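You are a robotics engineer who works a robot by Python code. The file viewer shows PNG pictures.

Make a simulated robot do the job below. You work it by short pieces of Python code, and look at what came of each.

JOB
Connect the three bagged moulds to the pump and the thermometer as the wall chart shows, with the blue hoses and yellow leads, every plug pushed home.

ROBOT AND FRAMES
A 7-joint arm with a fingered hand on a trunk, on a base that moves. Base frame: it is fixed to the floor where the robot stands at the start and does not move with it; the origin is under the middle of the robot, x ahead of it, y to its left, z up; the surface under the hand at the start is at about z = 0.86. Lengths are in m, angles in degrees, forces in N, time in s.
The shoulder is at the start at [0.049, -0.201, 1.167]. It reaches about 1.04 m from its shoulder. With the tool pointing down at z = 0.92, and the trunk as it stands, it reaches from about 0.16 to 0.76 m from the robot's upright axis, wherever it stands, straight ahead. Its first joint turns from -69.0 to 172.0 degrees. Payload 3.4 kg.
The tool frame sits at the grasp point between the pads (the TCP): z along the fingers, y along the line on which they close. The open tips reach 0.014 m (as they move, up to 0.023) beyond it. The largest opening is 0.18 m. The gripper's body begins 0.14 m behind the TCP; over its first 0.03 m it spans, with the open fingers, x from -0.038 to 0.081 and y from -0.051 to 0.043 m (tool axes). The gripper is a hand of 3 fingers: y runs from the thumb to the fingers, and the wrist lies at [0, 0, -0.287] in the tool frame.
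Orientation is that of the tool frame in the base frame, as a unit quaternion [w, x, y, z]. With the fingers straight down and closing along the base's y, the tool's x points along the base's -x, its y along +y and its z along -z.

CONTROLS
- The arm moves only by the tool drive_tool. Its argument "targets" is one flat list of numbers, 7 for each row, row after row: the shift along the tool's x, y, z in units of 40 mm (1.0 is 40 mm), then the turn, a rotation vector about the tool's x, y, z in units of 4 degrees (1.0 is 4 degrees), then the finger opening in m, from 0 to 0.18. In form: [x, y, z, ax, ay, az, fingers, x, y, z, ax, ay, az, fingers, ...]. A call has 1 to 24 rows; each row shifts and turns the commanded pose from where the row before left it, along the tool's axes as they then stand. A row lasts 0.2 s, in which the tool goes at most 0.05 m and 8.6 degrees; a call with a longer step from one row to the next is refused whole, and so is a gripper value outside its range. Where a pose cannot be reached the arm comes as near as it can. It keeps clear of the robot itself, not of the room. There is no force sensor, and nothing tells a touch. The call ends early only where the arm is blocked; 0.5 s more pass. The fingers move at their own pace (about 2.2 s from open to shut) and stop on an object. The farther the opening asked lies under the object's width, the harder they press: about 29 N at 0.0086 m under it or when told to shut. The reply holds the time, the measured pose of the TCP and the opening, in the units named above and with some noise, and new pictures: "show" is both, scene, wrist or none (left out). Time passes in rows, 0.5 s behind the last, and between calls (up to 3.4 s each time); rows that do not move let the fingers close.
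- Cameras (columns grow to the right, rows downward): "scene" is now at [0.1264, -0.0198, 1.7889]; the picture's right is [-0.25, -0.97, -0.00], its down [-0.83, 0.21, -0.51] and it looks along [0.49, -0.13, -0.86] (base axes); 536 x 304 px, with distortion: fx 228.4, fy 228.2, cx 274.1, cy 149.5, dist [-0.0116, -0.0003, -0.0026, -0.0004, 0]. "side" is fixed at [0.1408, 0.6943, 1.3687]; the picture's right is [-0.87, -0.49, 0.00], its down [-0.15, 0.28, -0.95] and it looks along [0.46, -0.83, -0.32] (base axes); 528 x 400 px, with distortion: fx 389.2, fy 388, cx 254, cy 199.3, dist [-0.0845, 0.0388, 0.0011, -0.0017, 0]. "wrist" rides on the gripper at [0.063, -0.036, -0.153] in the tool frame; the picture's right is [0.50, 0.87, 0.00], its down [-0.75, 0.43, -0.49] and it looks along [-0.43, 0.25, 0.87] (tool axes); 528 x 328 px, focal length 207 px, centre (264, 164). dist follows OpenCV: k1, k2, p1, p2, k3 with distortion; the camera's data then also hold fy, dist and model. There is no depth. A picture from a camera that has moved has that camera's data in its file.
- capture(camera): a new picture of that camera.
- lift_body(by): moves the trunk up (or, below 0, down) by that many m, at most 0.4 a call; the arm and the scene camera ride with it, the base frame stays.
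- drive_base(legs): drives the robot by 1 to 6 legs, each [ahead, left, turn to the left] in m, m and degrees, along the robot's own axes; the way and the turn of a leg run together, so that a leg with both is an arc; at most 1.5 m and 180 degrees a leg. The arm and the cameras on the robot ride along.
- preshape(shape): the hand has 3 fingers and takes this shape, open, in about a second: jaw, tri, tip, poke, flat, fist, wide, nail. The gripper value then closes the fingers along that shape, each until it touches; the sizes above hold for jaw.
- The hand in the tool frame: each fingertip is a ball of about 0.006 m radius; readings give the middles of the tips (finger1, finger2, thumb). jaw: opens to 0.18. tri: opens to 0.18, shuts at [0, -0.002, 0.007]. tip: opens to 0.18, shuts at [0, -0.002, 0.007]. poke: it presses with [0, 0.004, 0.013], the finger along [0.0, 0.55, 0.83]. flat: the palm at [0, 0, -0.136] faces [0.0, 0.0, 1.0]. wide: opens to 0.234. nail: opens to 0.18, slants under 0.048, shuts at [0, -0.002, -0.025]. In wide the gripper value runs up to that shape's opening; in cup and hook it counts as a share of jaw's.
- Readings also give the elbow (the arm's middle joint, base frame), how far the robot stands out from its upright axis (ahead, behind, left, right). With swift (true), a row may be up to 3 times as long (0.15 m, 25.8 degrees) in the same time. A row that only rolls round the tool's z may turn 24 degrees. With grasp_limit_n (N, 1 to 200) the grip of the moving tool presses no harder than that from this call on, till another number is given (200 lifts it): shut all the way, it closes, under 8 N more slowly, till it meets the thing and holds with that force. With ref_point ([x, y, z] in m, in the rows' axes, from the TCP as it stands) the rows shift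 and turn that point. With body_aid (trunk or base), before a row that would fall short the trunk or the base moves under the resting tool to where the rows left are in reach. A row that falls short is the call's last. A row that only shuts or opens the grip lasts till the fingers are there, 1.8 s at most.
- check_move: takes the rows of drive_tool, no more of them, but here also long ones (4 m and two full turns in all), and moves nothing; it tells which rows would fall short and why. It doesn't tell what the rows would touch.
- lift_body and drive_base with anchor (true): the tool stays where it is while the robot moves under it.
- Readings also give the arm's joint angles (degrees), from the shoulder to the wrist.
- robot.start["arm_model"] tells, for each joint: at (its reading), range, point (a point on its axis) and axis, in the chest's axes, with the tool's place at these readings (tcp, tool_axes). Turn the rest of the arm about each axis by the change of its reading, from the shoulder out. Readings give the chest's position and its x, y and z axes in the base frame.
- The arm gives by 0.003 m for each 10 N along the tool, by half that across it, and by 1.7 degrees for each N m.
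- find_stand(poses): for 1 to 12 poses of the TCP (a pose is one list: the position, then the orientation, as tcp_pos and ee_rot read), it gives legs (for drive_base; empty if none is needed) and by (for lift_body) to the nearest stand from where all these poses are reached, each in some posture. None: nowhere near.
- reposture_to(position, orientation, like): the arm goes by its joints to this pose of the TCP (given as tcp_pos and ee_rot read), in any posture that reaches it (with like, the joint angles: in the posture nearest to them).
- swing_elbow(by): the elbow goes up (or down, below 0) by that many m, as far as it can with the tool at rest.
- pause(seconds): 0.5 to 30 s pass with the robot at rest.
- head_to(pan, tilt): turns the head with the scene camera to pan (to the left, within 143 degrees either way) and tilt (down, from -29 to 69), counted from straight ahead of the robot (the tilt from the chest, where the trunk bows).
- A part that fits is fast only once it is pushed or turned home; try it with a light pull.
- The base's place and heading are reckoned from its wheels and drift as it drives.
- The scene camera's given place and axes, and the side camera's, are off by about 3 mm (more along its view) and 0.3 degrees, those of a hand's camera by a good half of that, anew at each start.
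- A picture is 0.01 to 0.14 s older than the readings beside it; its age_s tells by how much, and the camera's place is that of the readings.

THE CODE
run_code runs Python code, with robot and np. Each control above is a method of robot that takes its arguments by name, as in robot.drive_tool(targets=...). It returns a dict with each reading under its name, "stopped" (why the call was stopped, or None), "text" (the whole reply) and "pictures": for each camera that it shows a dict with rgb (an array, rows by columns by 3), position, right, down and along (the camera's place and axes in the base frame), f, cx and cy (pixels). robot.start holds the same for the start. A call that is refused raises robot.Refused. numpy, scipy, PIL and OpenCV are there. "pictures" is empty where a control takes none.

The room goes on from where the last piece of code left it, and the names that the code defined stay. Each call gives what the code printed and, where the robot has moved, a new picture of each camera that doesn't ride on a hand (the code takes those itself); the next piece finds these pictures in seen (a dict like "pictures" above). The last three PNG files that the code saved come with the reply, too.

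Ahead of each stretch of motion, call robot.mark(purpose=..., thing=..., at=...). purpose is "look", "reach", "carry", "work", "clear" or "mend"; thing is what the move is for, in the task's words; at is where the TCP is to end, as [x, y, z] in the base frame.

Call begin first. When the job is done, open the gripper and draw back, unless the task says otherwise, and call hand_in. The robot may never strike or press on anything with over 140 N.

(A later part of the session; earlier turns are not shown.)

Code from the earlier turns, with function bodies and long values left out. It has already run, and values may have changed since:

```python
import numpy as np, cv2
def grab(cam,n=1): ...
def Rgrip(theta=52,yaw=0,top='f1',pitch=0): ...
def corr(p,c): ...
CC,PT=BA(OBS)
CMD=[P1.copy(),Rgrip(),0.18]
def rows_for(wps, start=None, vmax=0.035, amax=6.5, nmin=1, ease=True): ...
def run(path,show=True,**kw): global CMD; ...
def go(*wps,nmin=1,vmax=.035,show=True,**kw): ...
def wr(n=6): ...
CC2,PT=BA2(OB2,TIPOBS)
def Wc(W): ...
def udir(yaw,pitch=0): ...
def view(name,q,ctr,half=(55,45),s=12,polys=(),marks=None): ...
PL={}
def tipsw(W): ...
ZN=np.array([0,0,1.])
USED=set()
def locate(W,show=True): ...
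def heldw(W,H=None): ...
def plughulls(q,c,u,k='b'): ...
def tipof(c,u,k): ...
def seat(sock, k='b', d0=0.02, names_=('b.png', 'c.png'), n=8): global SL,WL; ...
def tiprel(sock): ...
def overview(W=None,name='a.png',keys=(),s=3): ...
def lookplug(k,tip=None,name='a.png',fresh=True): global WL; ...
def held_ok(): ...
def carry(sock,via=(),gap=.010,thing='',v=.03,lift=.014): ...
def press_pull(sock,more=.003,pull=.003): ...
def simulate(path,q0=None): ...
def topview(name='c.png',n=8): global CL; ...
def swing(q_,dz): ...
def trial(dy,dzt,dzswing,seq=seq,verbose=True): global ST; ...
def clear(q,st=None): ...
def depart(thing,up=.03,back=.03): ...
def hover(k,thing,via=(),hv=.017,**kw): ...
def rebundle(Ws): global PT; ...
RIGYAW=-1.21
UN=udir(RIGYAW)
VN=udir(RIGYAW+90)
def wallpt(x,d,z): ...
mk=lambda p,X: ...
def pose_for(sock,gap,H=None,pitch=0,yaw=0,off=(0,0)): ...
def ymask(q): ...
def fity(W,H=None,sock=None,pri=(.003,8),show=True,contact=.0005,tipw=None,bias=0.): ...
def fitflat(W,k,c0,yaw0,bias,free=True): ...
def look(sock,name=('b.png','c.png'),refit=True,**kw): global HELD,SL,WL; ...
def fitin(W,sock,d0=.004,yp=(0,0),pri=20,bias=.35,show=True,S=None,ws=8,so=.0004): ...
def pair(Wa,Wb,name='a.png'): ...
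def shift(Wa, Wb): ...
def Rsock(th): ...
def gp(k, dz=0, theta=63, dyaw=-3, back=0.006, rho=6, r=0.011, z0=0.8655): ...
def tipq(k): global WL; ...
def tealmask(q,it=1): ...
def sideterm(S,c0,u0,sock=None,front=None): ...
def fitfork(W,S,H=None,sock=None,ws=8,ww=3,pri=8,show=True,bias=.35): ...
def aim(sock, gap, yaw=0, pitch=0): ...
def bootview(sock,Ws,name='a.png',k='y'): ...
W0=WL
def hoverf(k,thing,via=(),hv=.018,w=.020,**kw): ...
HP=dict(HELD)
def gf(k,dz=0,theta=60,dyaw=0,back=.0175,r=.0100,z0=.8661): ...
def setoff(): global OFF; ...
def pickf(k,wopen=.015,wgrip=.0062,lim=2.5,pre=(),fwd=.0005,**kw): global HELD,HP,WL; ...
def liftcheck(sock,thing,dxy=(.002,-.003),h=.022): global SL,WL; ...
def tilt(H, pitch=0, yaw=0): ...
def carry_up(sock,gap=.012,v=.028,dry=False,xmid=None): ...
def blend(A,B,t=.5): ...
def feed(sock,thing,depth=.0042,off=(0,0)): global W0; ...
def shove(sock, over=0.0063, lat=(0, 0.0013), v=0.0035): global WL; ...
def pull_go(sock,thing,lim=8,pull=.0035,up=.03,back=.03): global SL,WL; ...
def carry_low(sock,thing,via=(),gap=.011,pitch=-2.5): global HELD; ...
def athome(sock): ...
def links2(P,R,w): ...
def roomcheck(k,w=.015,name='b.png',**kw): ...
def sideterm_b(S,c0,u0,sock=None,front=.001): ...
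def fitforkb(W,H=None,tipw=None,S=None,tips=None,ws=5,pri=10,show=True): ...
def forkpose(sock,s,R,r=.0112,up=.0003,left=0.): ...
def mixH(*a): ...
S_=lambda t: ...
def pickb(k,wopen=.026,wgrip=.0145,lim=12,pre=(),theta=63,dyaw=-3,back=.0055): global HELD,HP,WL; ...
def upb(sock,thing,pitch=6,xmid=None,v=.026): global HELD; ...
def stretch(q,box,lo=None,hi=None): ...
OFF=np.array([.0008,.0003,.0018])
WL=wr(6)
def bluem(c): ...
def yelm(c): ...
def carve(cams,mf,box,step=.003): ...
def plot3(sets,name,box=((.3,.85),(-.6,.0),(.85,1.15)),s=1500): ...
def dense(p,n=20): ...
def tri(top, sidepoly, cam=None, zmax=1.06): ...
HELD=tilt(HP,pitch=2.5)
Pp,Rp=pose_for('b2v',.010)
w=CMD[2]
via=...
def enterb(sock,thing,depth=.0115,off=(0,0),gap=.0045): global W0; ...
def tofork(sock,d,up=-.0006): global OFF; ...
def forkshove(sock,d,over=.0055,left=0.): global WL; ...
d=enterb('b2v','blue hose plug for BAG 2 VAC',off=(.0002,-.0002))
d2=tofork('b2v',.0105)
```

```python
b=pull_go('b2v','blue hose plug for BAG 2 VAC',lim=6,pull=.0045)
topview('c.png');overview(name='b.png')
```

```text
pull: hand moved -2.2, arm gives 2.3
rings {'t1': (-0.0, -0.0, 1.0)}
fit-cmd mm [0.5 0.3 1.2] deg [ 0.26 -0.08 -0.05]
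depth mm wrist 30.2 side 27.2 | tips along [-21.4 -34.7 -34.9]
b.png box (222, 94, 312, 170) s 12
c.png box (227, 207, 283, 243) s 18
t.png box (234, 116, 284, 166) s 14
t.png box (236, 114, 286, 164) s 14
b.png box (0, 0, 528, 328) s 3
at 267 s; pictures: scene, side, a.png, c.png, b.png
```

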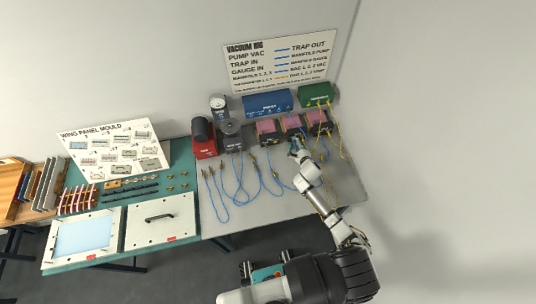

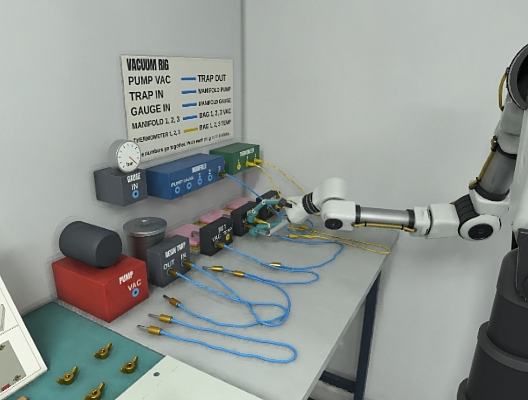

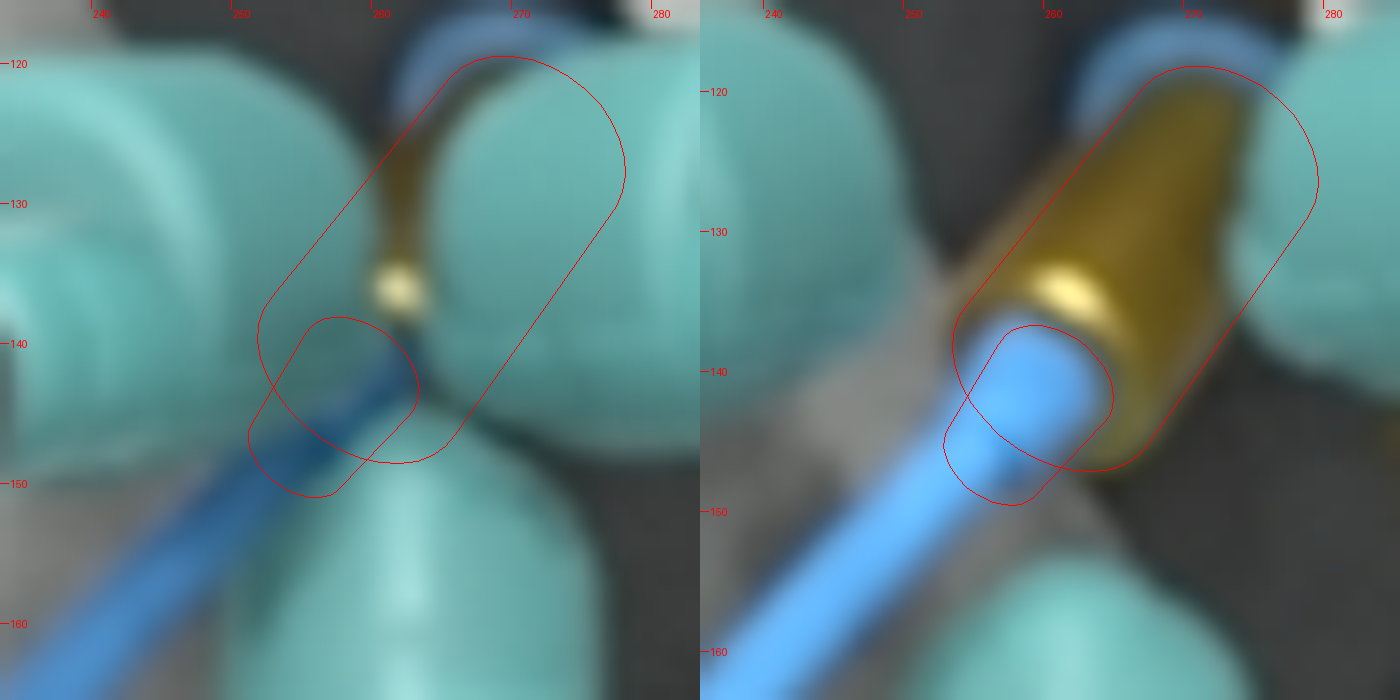

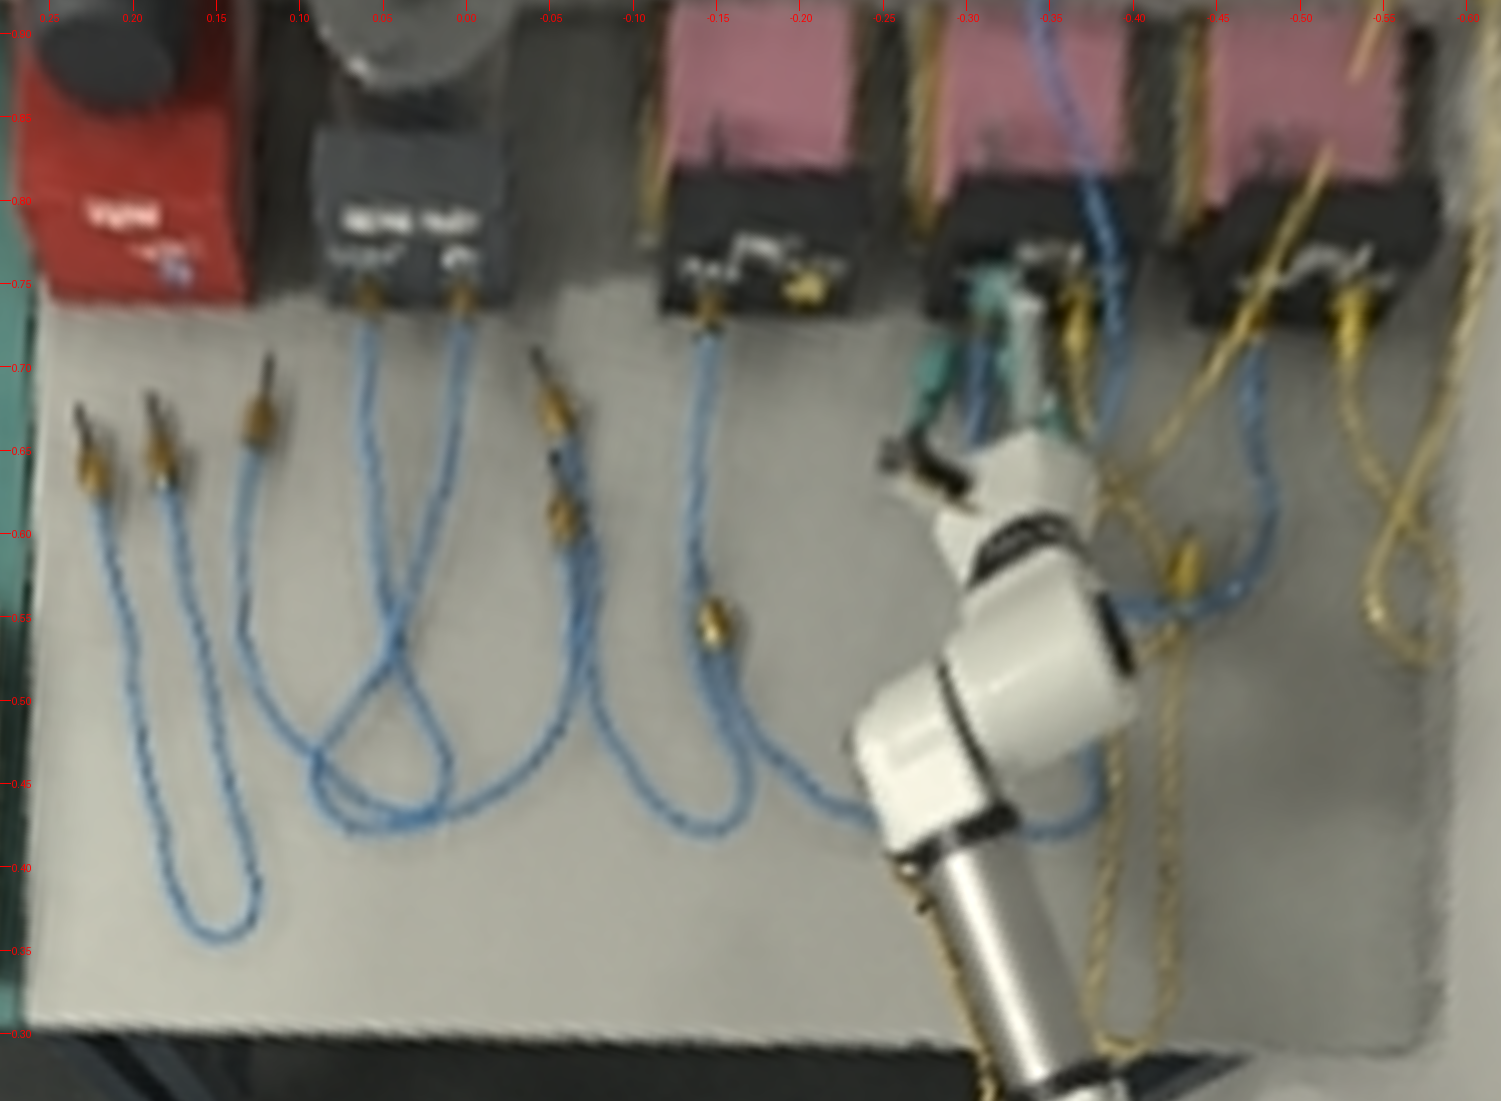

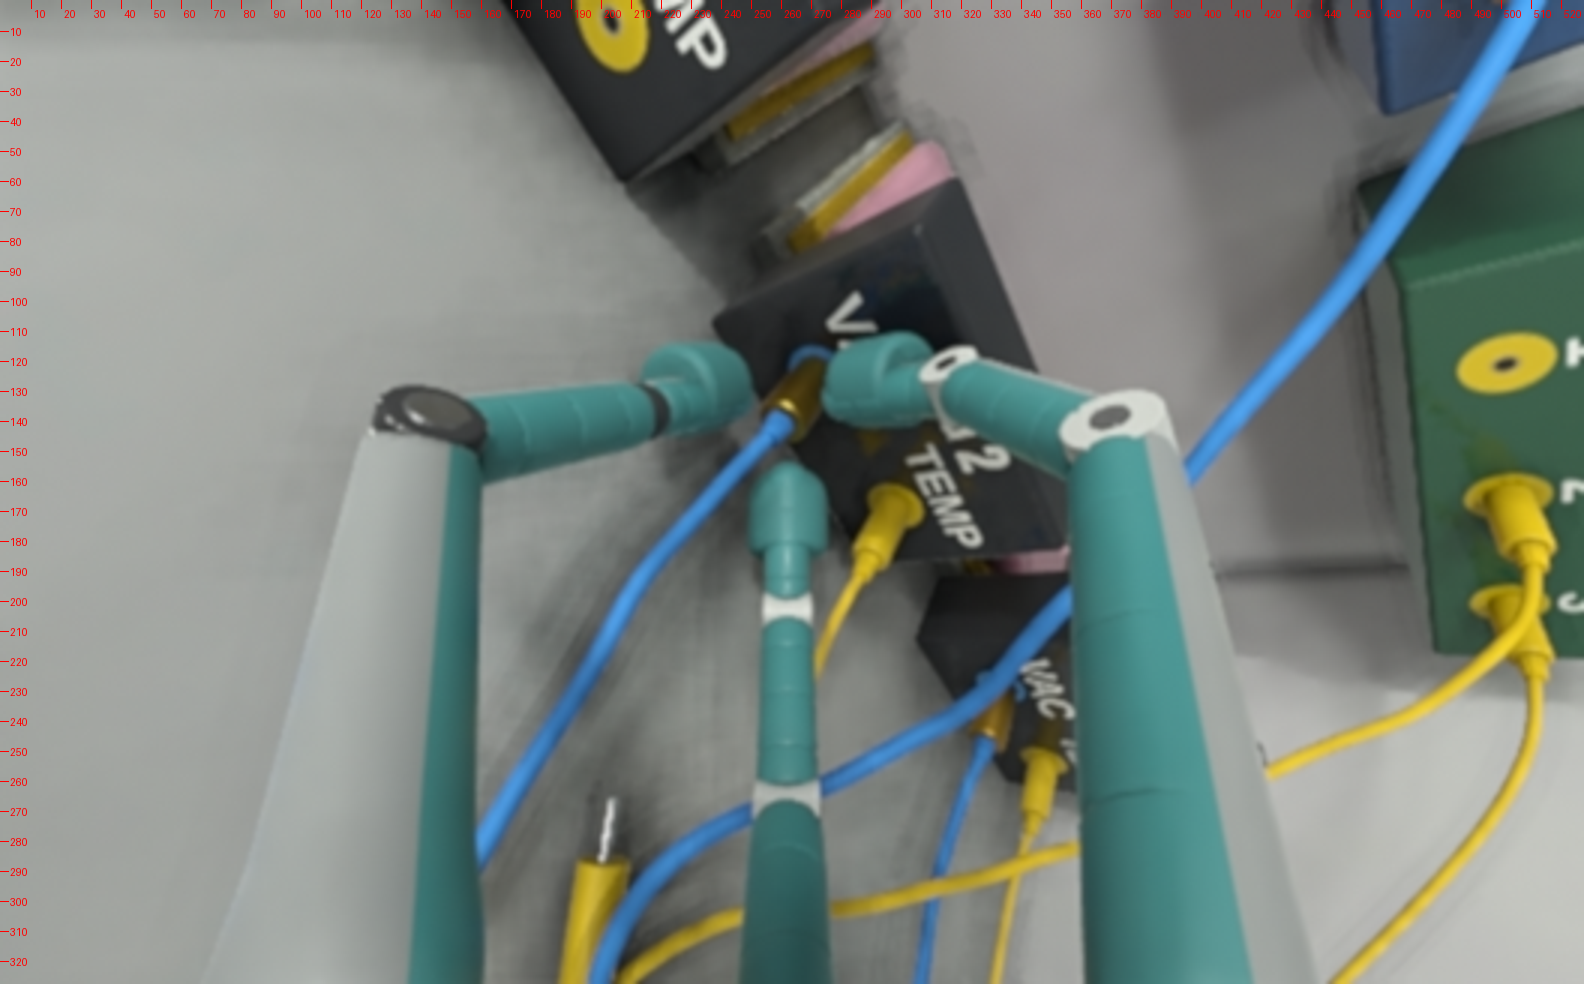

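```python
R0=CMD[1];Pv=np.array([.505,-.375,.945]);Rv=Rgrip(60,8)
wps=[(CMD[0]-UN*.025+ZN*.006,R0,.026,.014),(np.array([.61,-.295,.925]),R0,.024,.028),(np.array([.54,-.315,.95]),R0,.020,.03),(Pv,Rv,.018,.025)]
path=rows_for(wps);cs=[clear(x) for x in simulate(path)];print(cs[-1],min(c['ymin'] for c in cs))
robot.mark(purpose='reach',thing='yellow lead for BAG 1 TEMP',at=Pv.tolist())
if min(c['ymin'] for c in cs)>-.55:
    run(path);WL=wr(10);locate(WL);overview(name='a.png');topview('c.png');SL=corr(grab('side',8),CC['side']);view('b.png',SL,(300,225),(80,50),9)
```

```text
{'low': 0.135, 'ymin': -0.558, 'elbow': array([-0.1 , -0.49,  1.13]), 'q': array([-33.,  48.,  -1., 123.,   4., -26., 100.])} -0.558
at 267 s; pictures: none, as the robot has not moved
```

```python
Pv=np.array([.51,-.375,.945]);Rv=Rgrip(60,-6);wps[-1]=(Pv,Rv,.018,.025)
path=rows_for(wps);cs=[clear(x) for x in simulate(path)];print(cs[-1],min(c['ymin'] for c in cs))
robot.mark(purpose='reach',thing='yellow lead for BAG 1 TEMP',at=Pv.tolist())
if min(c['ymin'] for c in cs)>-.55:
    run(path);WL=wr(10);locate(WL);overview(name='a.png');topview('c.png');SL=corr(grab('side',8),CC['side']);view('b.png',SL,(300,225),(80,50),9)
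```

```text
{'low': 0.132, 'ymin': -0.484, 'elbow': array([-0.1 , -0.41,  1.07]), 'q': array([-26.,  33.,  -4., 125., -10., -41., 104.])} -0.484
t 270.3 stop None tcp [0.5115, -0.3744, 0.9446] err mm [ 1.5  0.6 -0.4] deg [0.2 0.1 0. ] w 0.0186 
   q [-25.8, 33.9, -4.4, 124.8, -9.3, -41.7, 104.1] elb [-0.0907, -0.4114, 1.0674] tips [[0.0129, 0.0084, 0.0068], [-0.013, 0.0082, 0.0072], [0.0007, -0.0155, 0.0072]]
fit-cmd mm [1.1 0.3 0.1] deg [0.1  0.08 0.06]
a.png box (0, 0, 528, 328) s 3
b.png box (220, 175, 380, 275) s 9
at 270 s; pictures: scene, side, a.png, c.png, b.png
```

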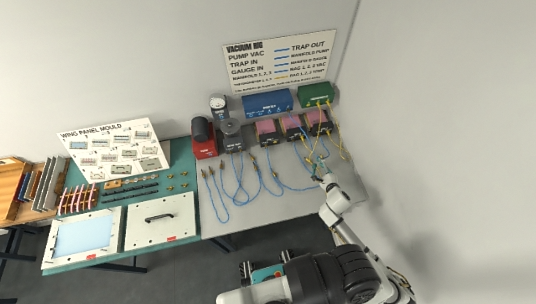

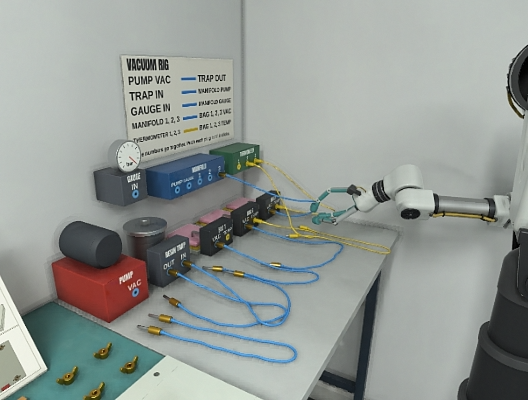

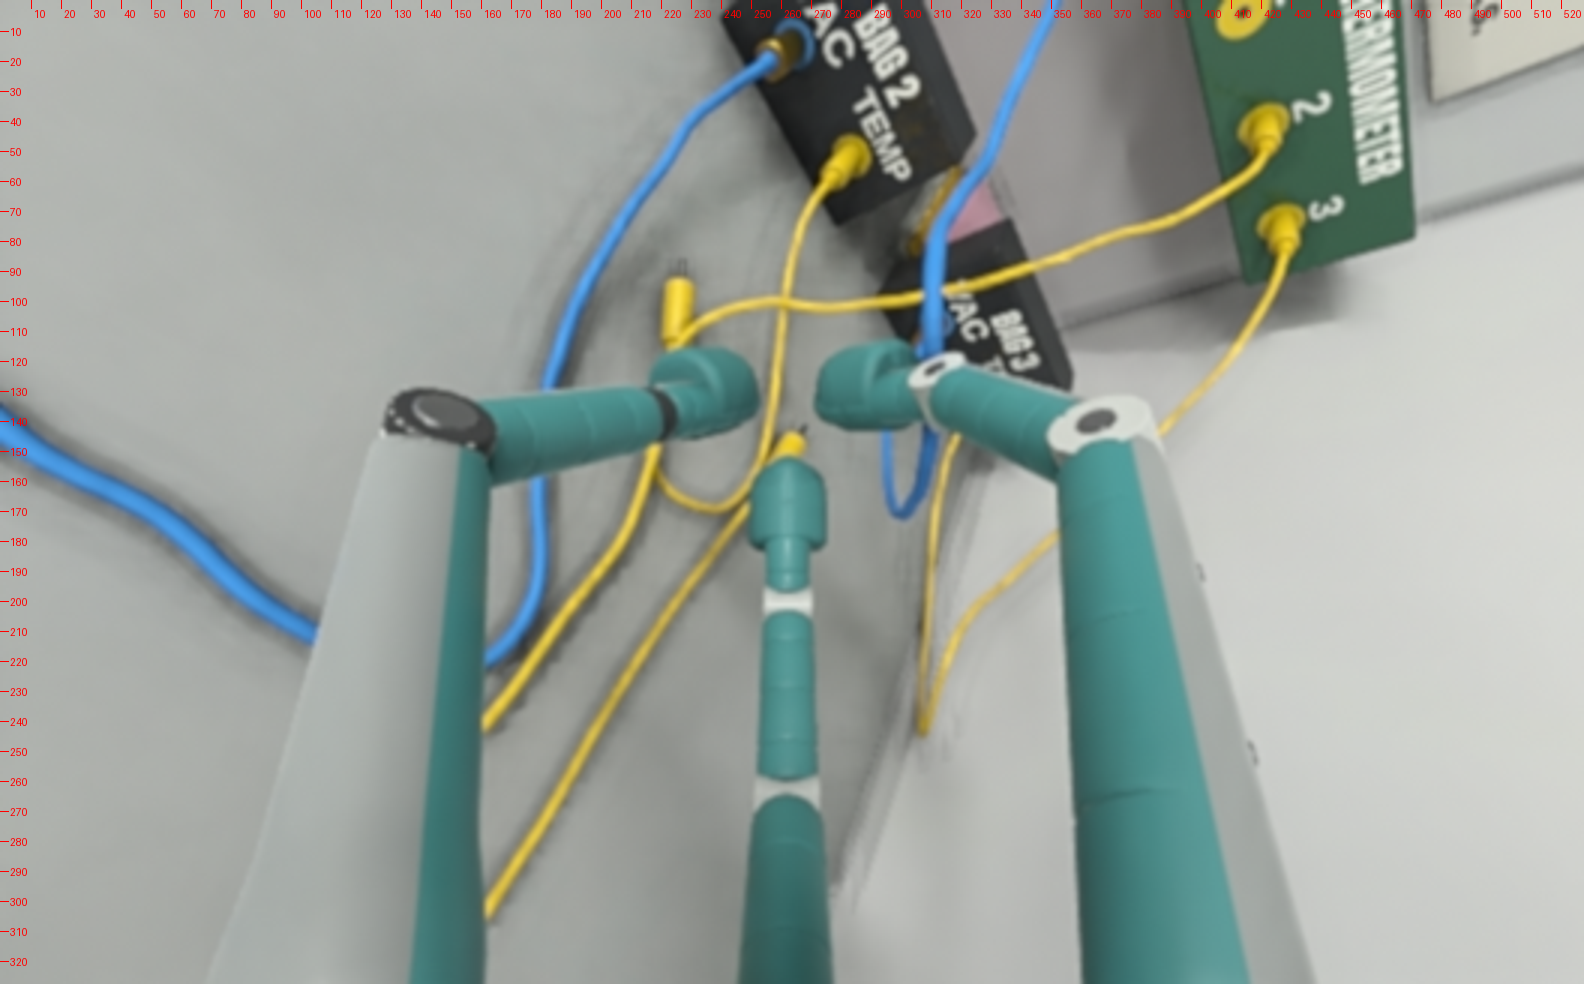

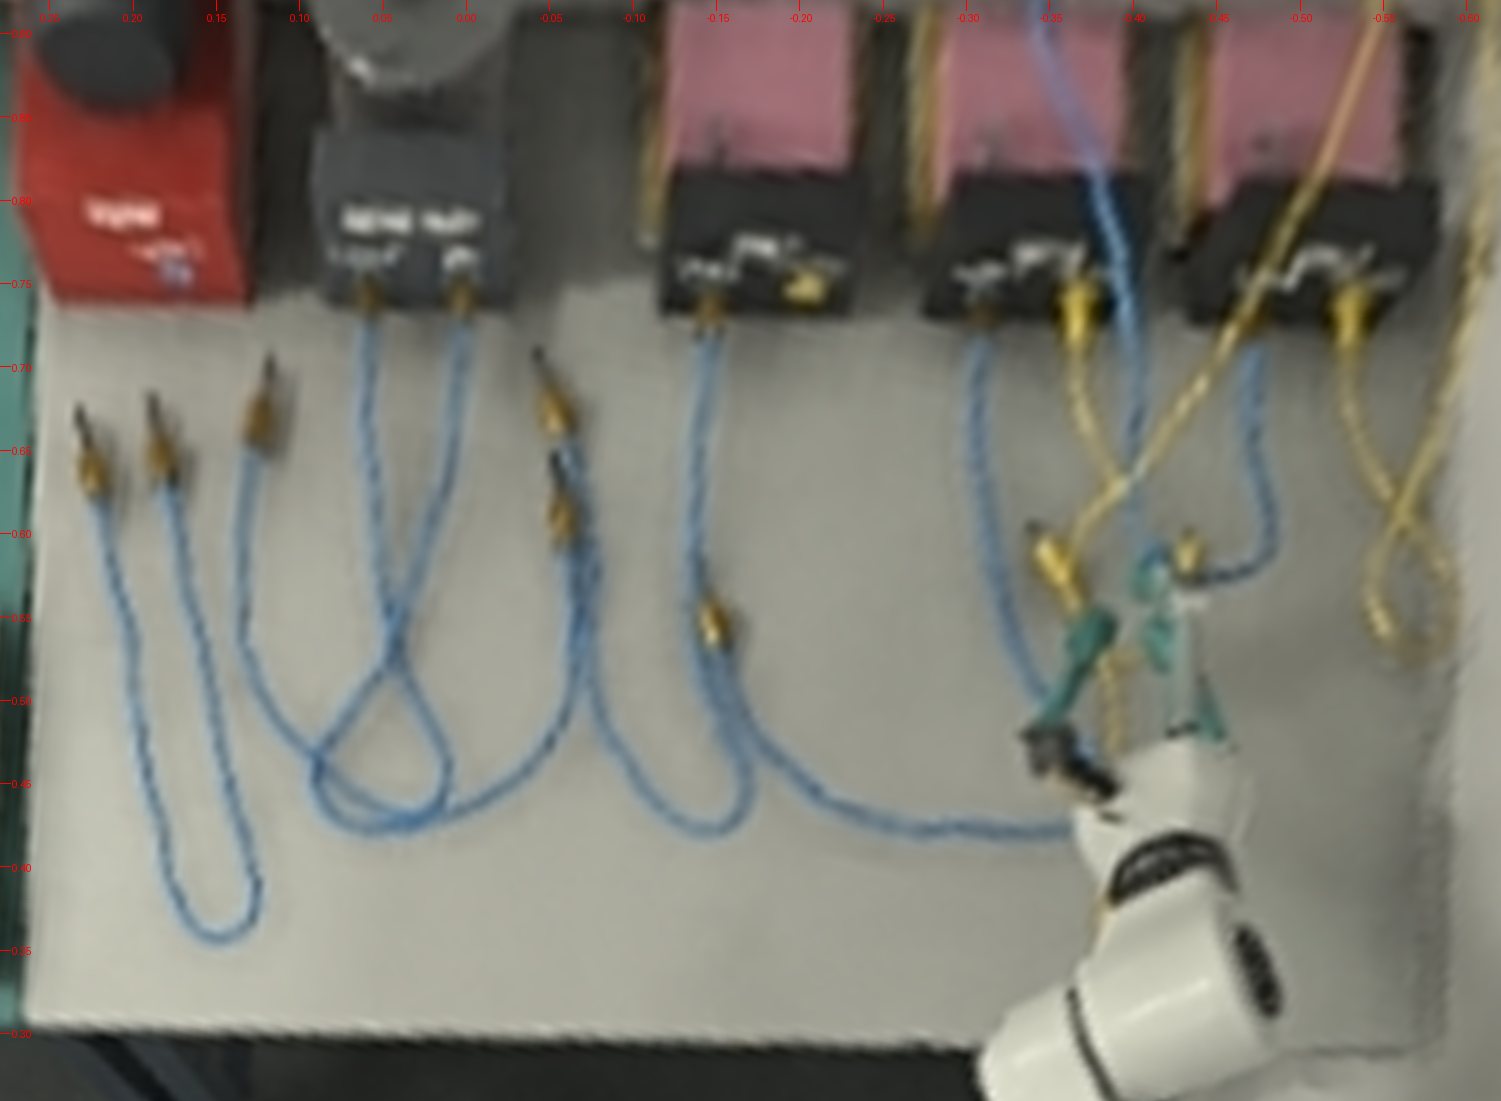

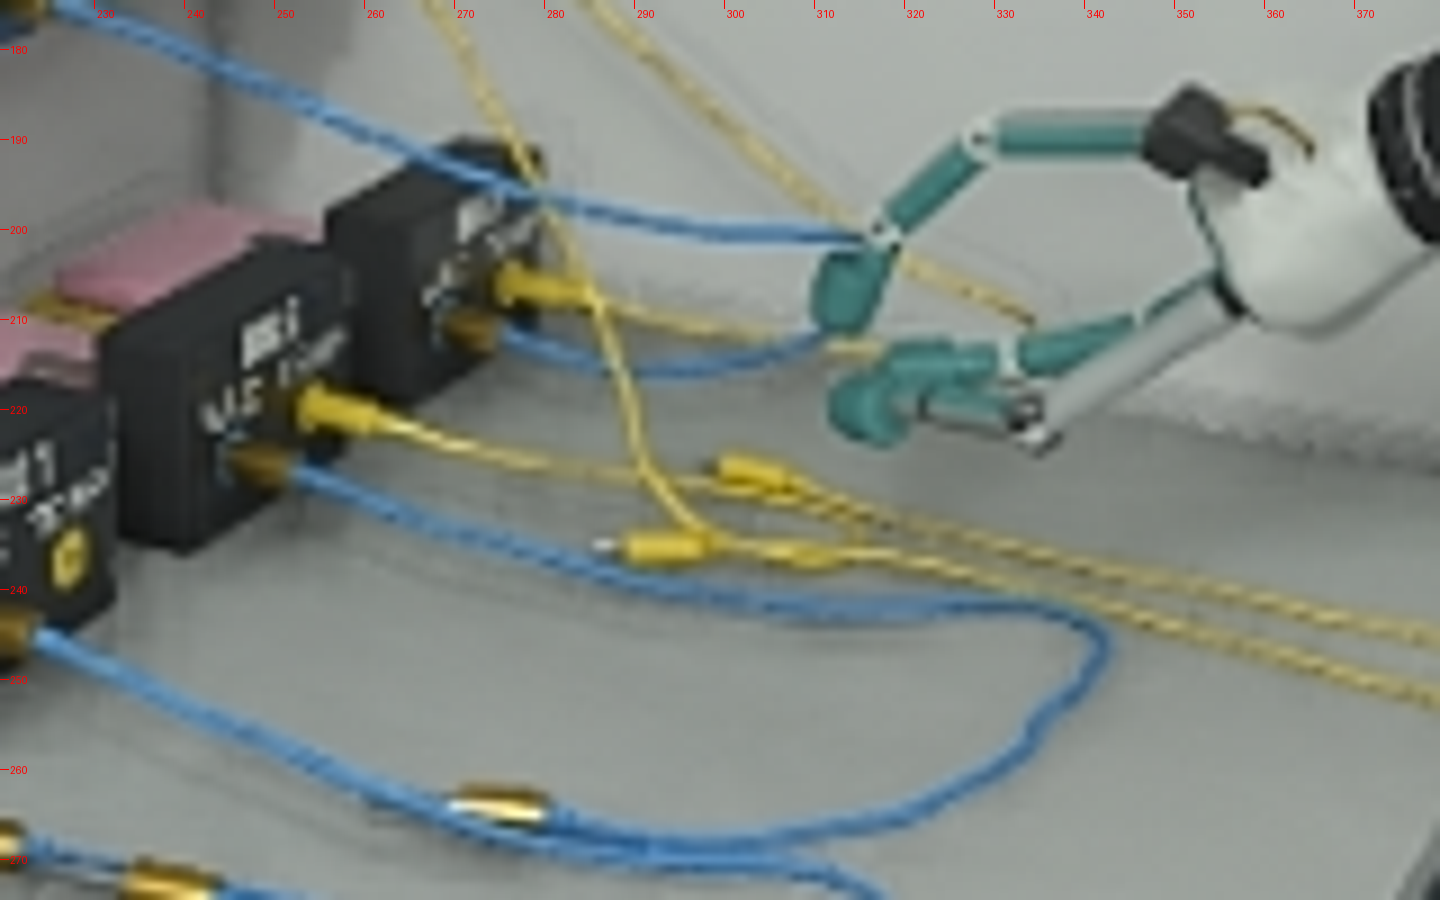

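```python
WL=wr(10);locate(WL);overview(name='a.png');topview('c.png');SL=corr(grab('side',8),CC['side']);view('b.png',SL,(300,215),(60,40),12)
```

```text
fit-cmd mm [1.1 0.3 0.1] deg [0.1  0.08 0.06]
a.png box (0, 0, 528, 328) s 3
b.png box (240, 175, 360, 255) s 12
at 270 s; pictures: a.png, c.png, b.png
```

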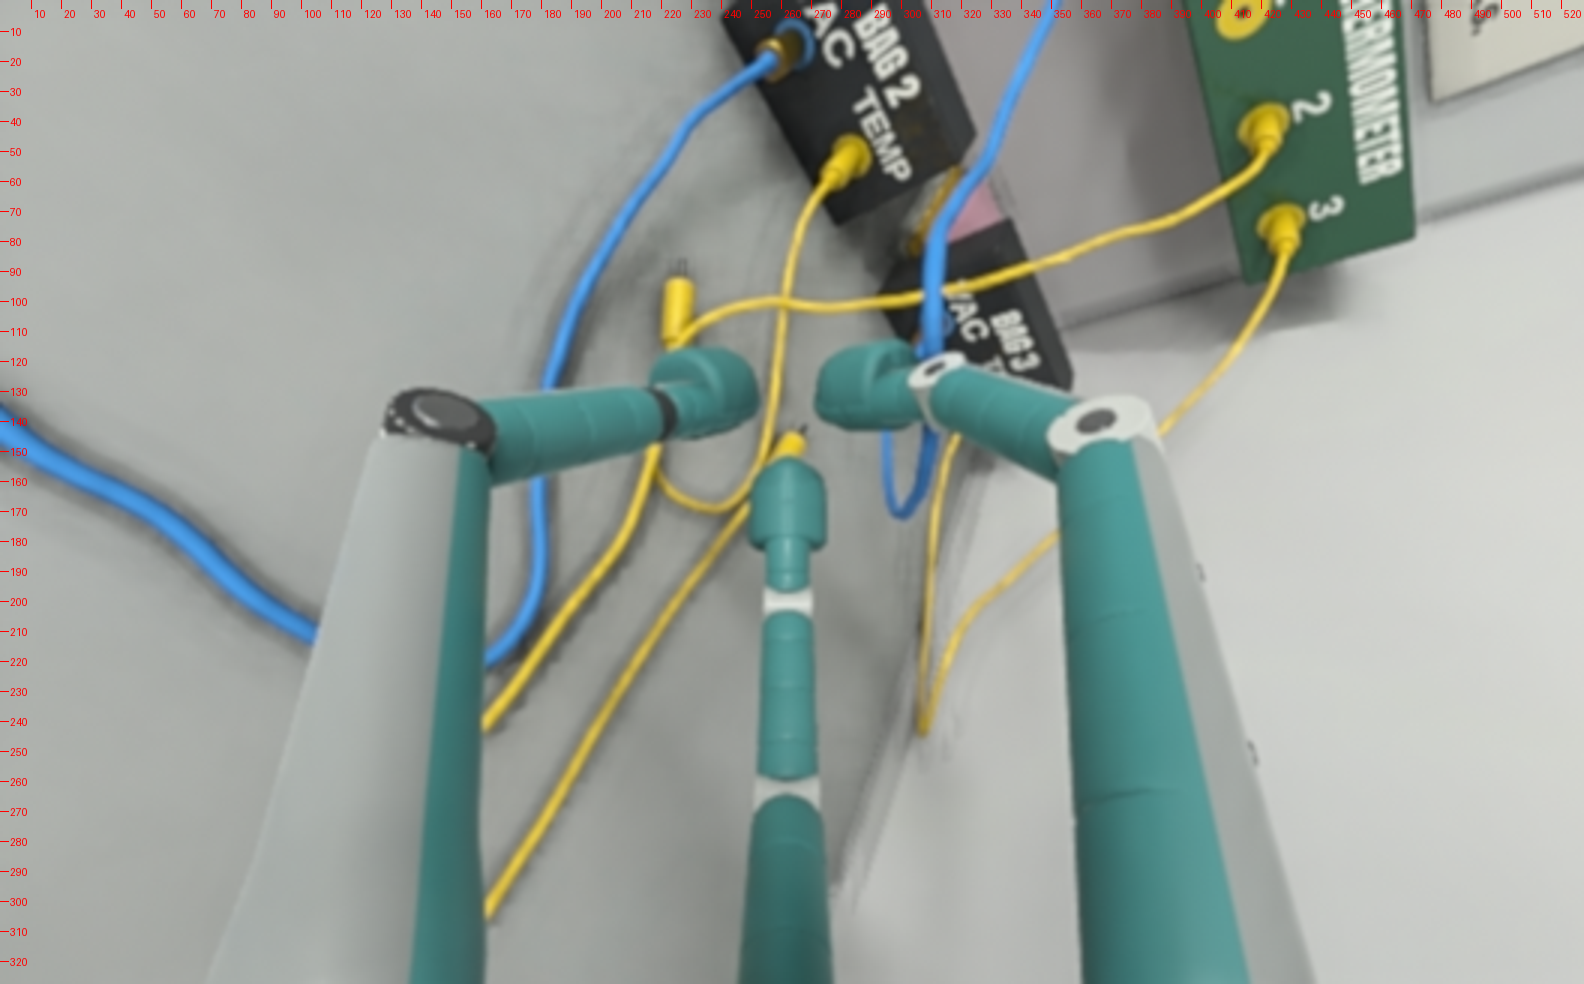

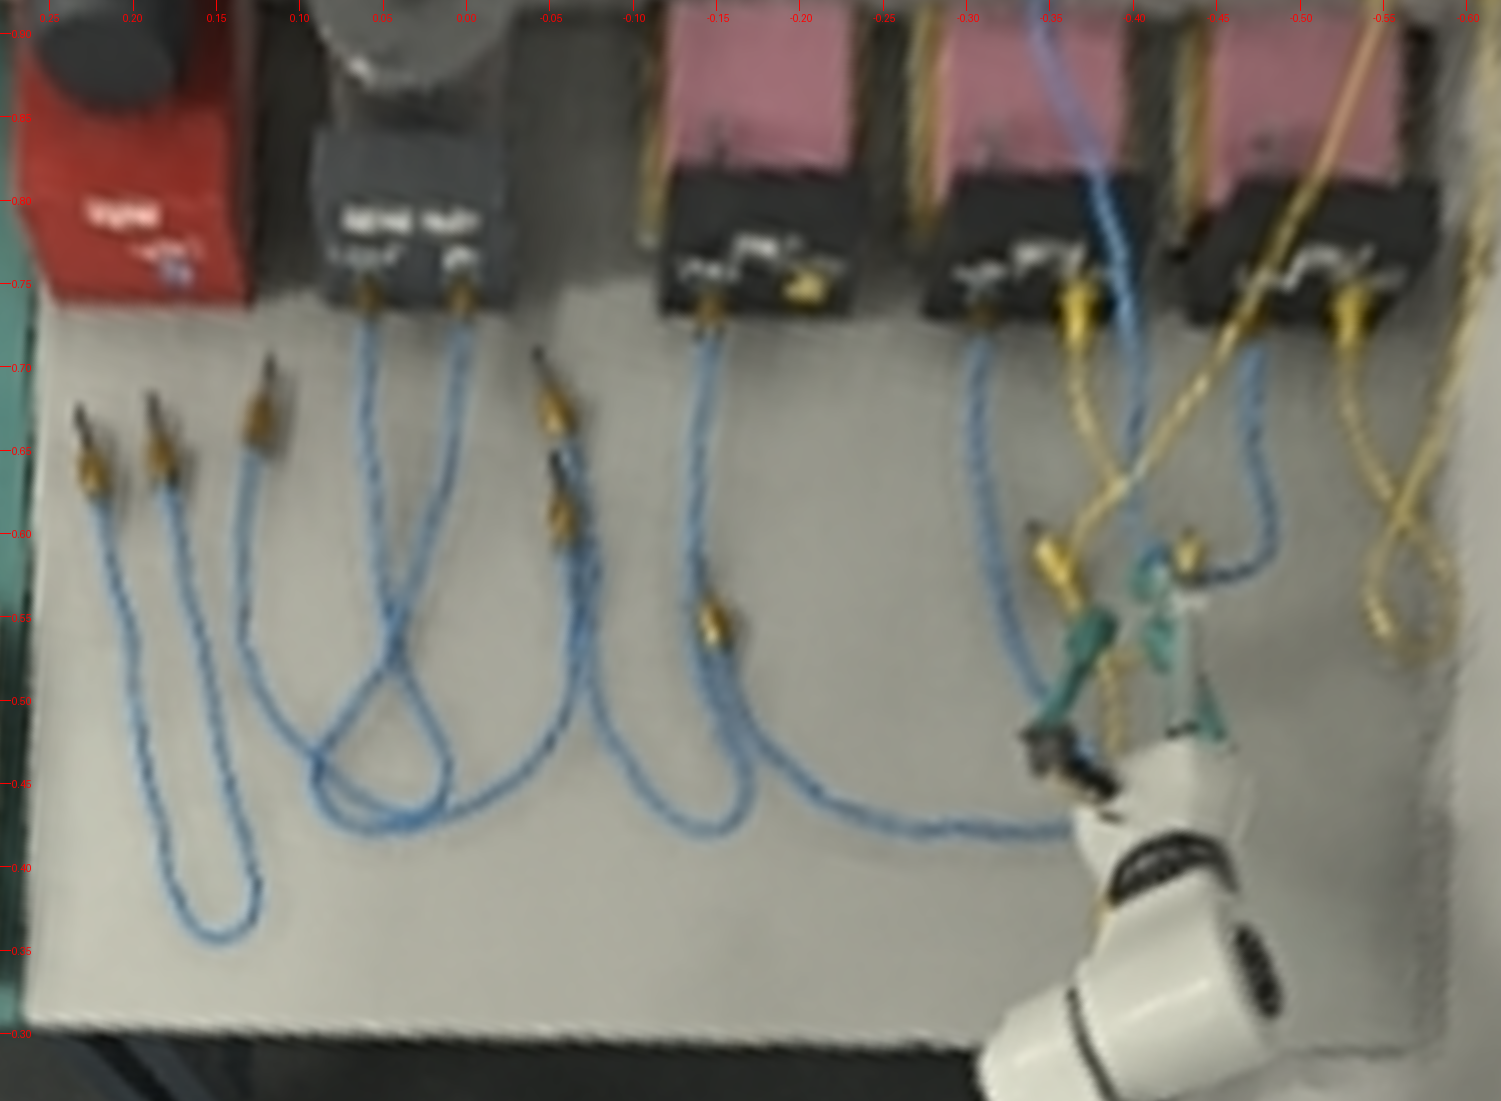

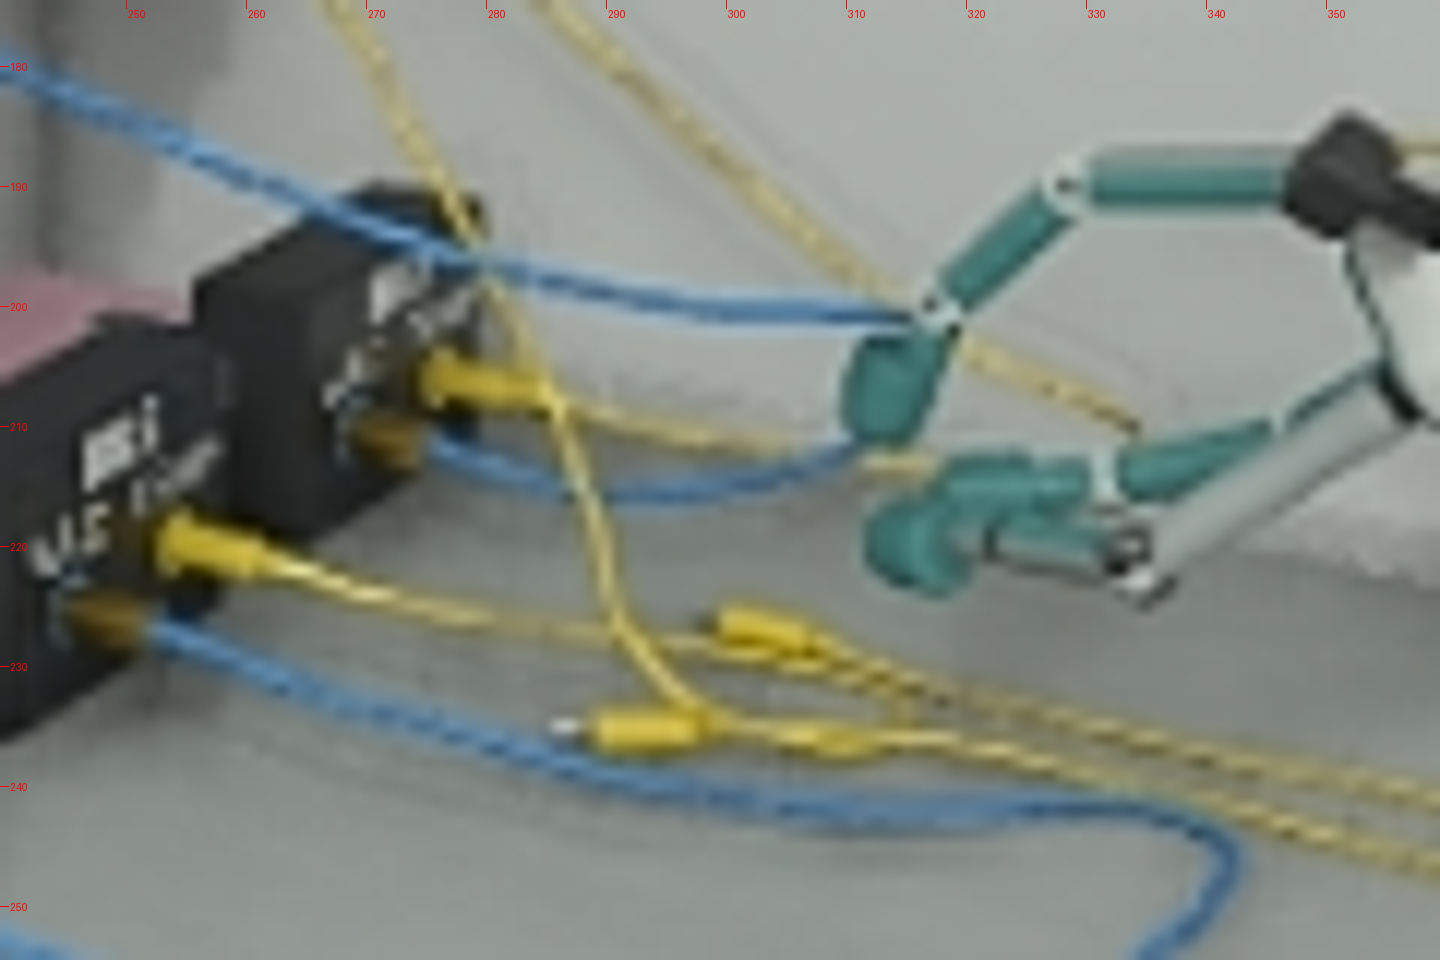

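```python
PL['H1']=(np.array([.576,-.430,.866]),-10.);PL['H0']=(np.array([.583,-.350,.866]),30.)
q=Wc(WL);x,e=fitflat(WL,'H0',*PL['H0'],.35);print('H0',x,e);PL['H0']=(np.array([x[0],x[1],.866]),x[2])
view('b.png',q,(245,135),(50,50),10,polys=plughulls(q,PL['H0'][0],udir(PL['H0'][1]),'y')+plughulls(q,PL['H1'][0],udir(PL['H1'][1]),'y'))
OFF=np.array([.001,.0005,.001])
Ph,Rh=gf('H1',dz=.010,back=.0175+.048);print(Ph)
path=rows_for([(np.array([.508,-.405,.92]),Rh,.016,.016),(Ph,Rh,.016,.014)]);cs=[clear(x) for x in simulate(path)];print(cs[-1],min(c['ymin'] for c in cs))
robot.mark(purpose='reach',thing='yellow lead plug for THERMOMETER 1',at=gf('H1')[0].tolist())
if min(c['ymin'] for c in cs)>-.552:
    run(path);lookplug('H1');overview(name='c.png',keys=['H0','H1'])
```

```text
H0 [ 0.5837 -0.3521 31.7435 -3.9296] 0.16191064184892673
b.png box (195, 85, 295, 185) s 10
[ 0.507  -0.4185  0.8829]
{'low': 0.069, 'ymin': -0.456, 'elbow': array([-0.1 , -0.39,  1.05]), 'q': array([-26.,  28.,  -2., 114., -13., -32., 105.])} -0.482
t 272.2 stop None tcp [0.5071, -0.4184, 0.8835] err mm [0.1 0.1 0.6] deg [ 0.1  0.1 -0.2] w 0.0156 
   q [-25.8, 28.3, -1.5, 113.8, -13.2, -32.6, 104.7] elb [-0.0987, -0.3841, 1.0489] tips [[0.0122, 0.0066, 0.0078], [-0.0114, 0.007, 0.0072], [0.0003, -0.0143, 0.0072]]
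H1 (array([ 0.5748, -0.4275,  0.866 ]), np.float64(-11.22804105648093)) moved mm [-1.2  2.5  0. ]
a.png box (227, 61, 337, 145) s 11
c.png box (0, 0, 528, 328) s 3
at 272 s; pictures: scene, side, b.png, a.png, c.png
```

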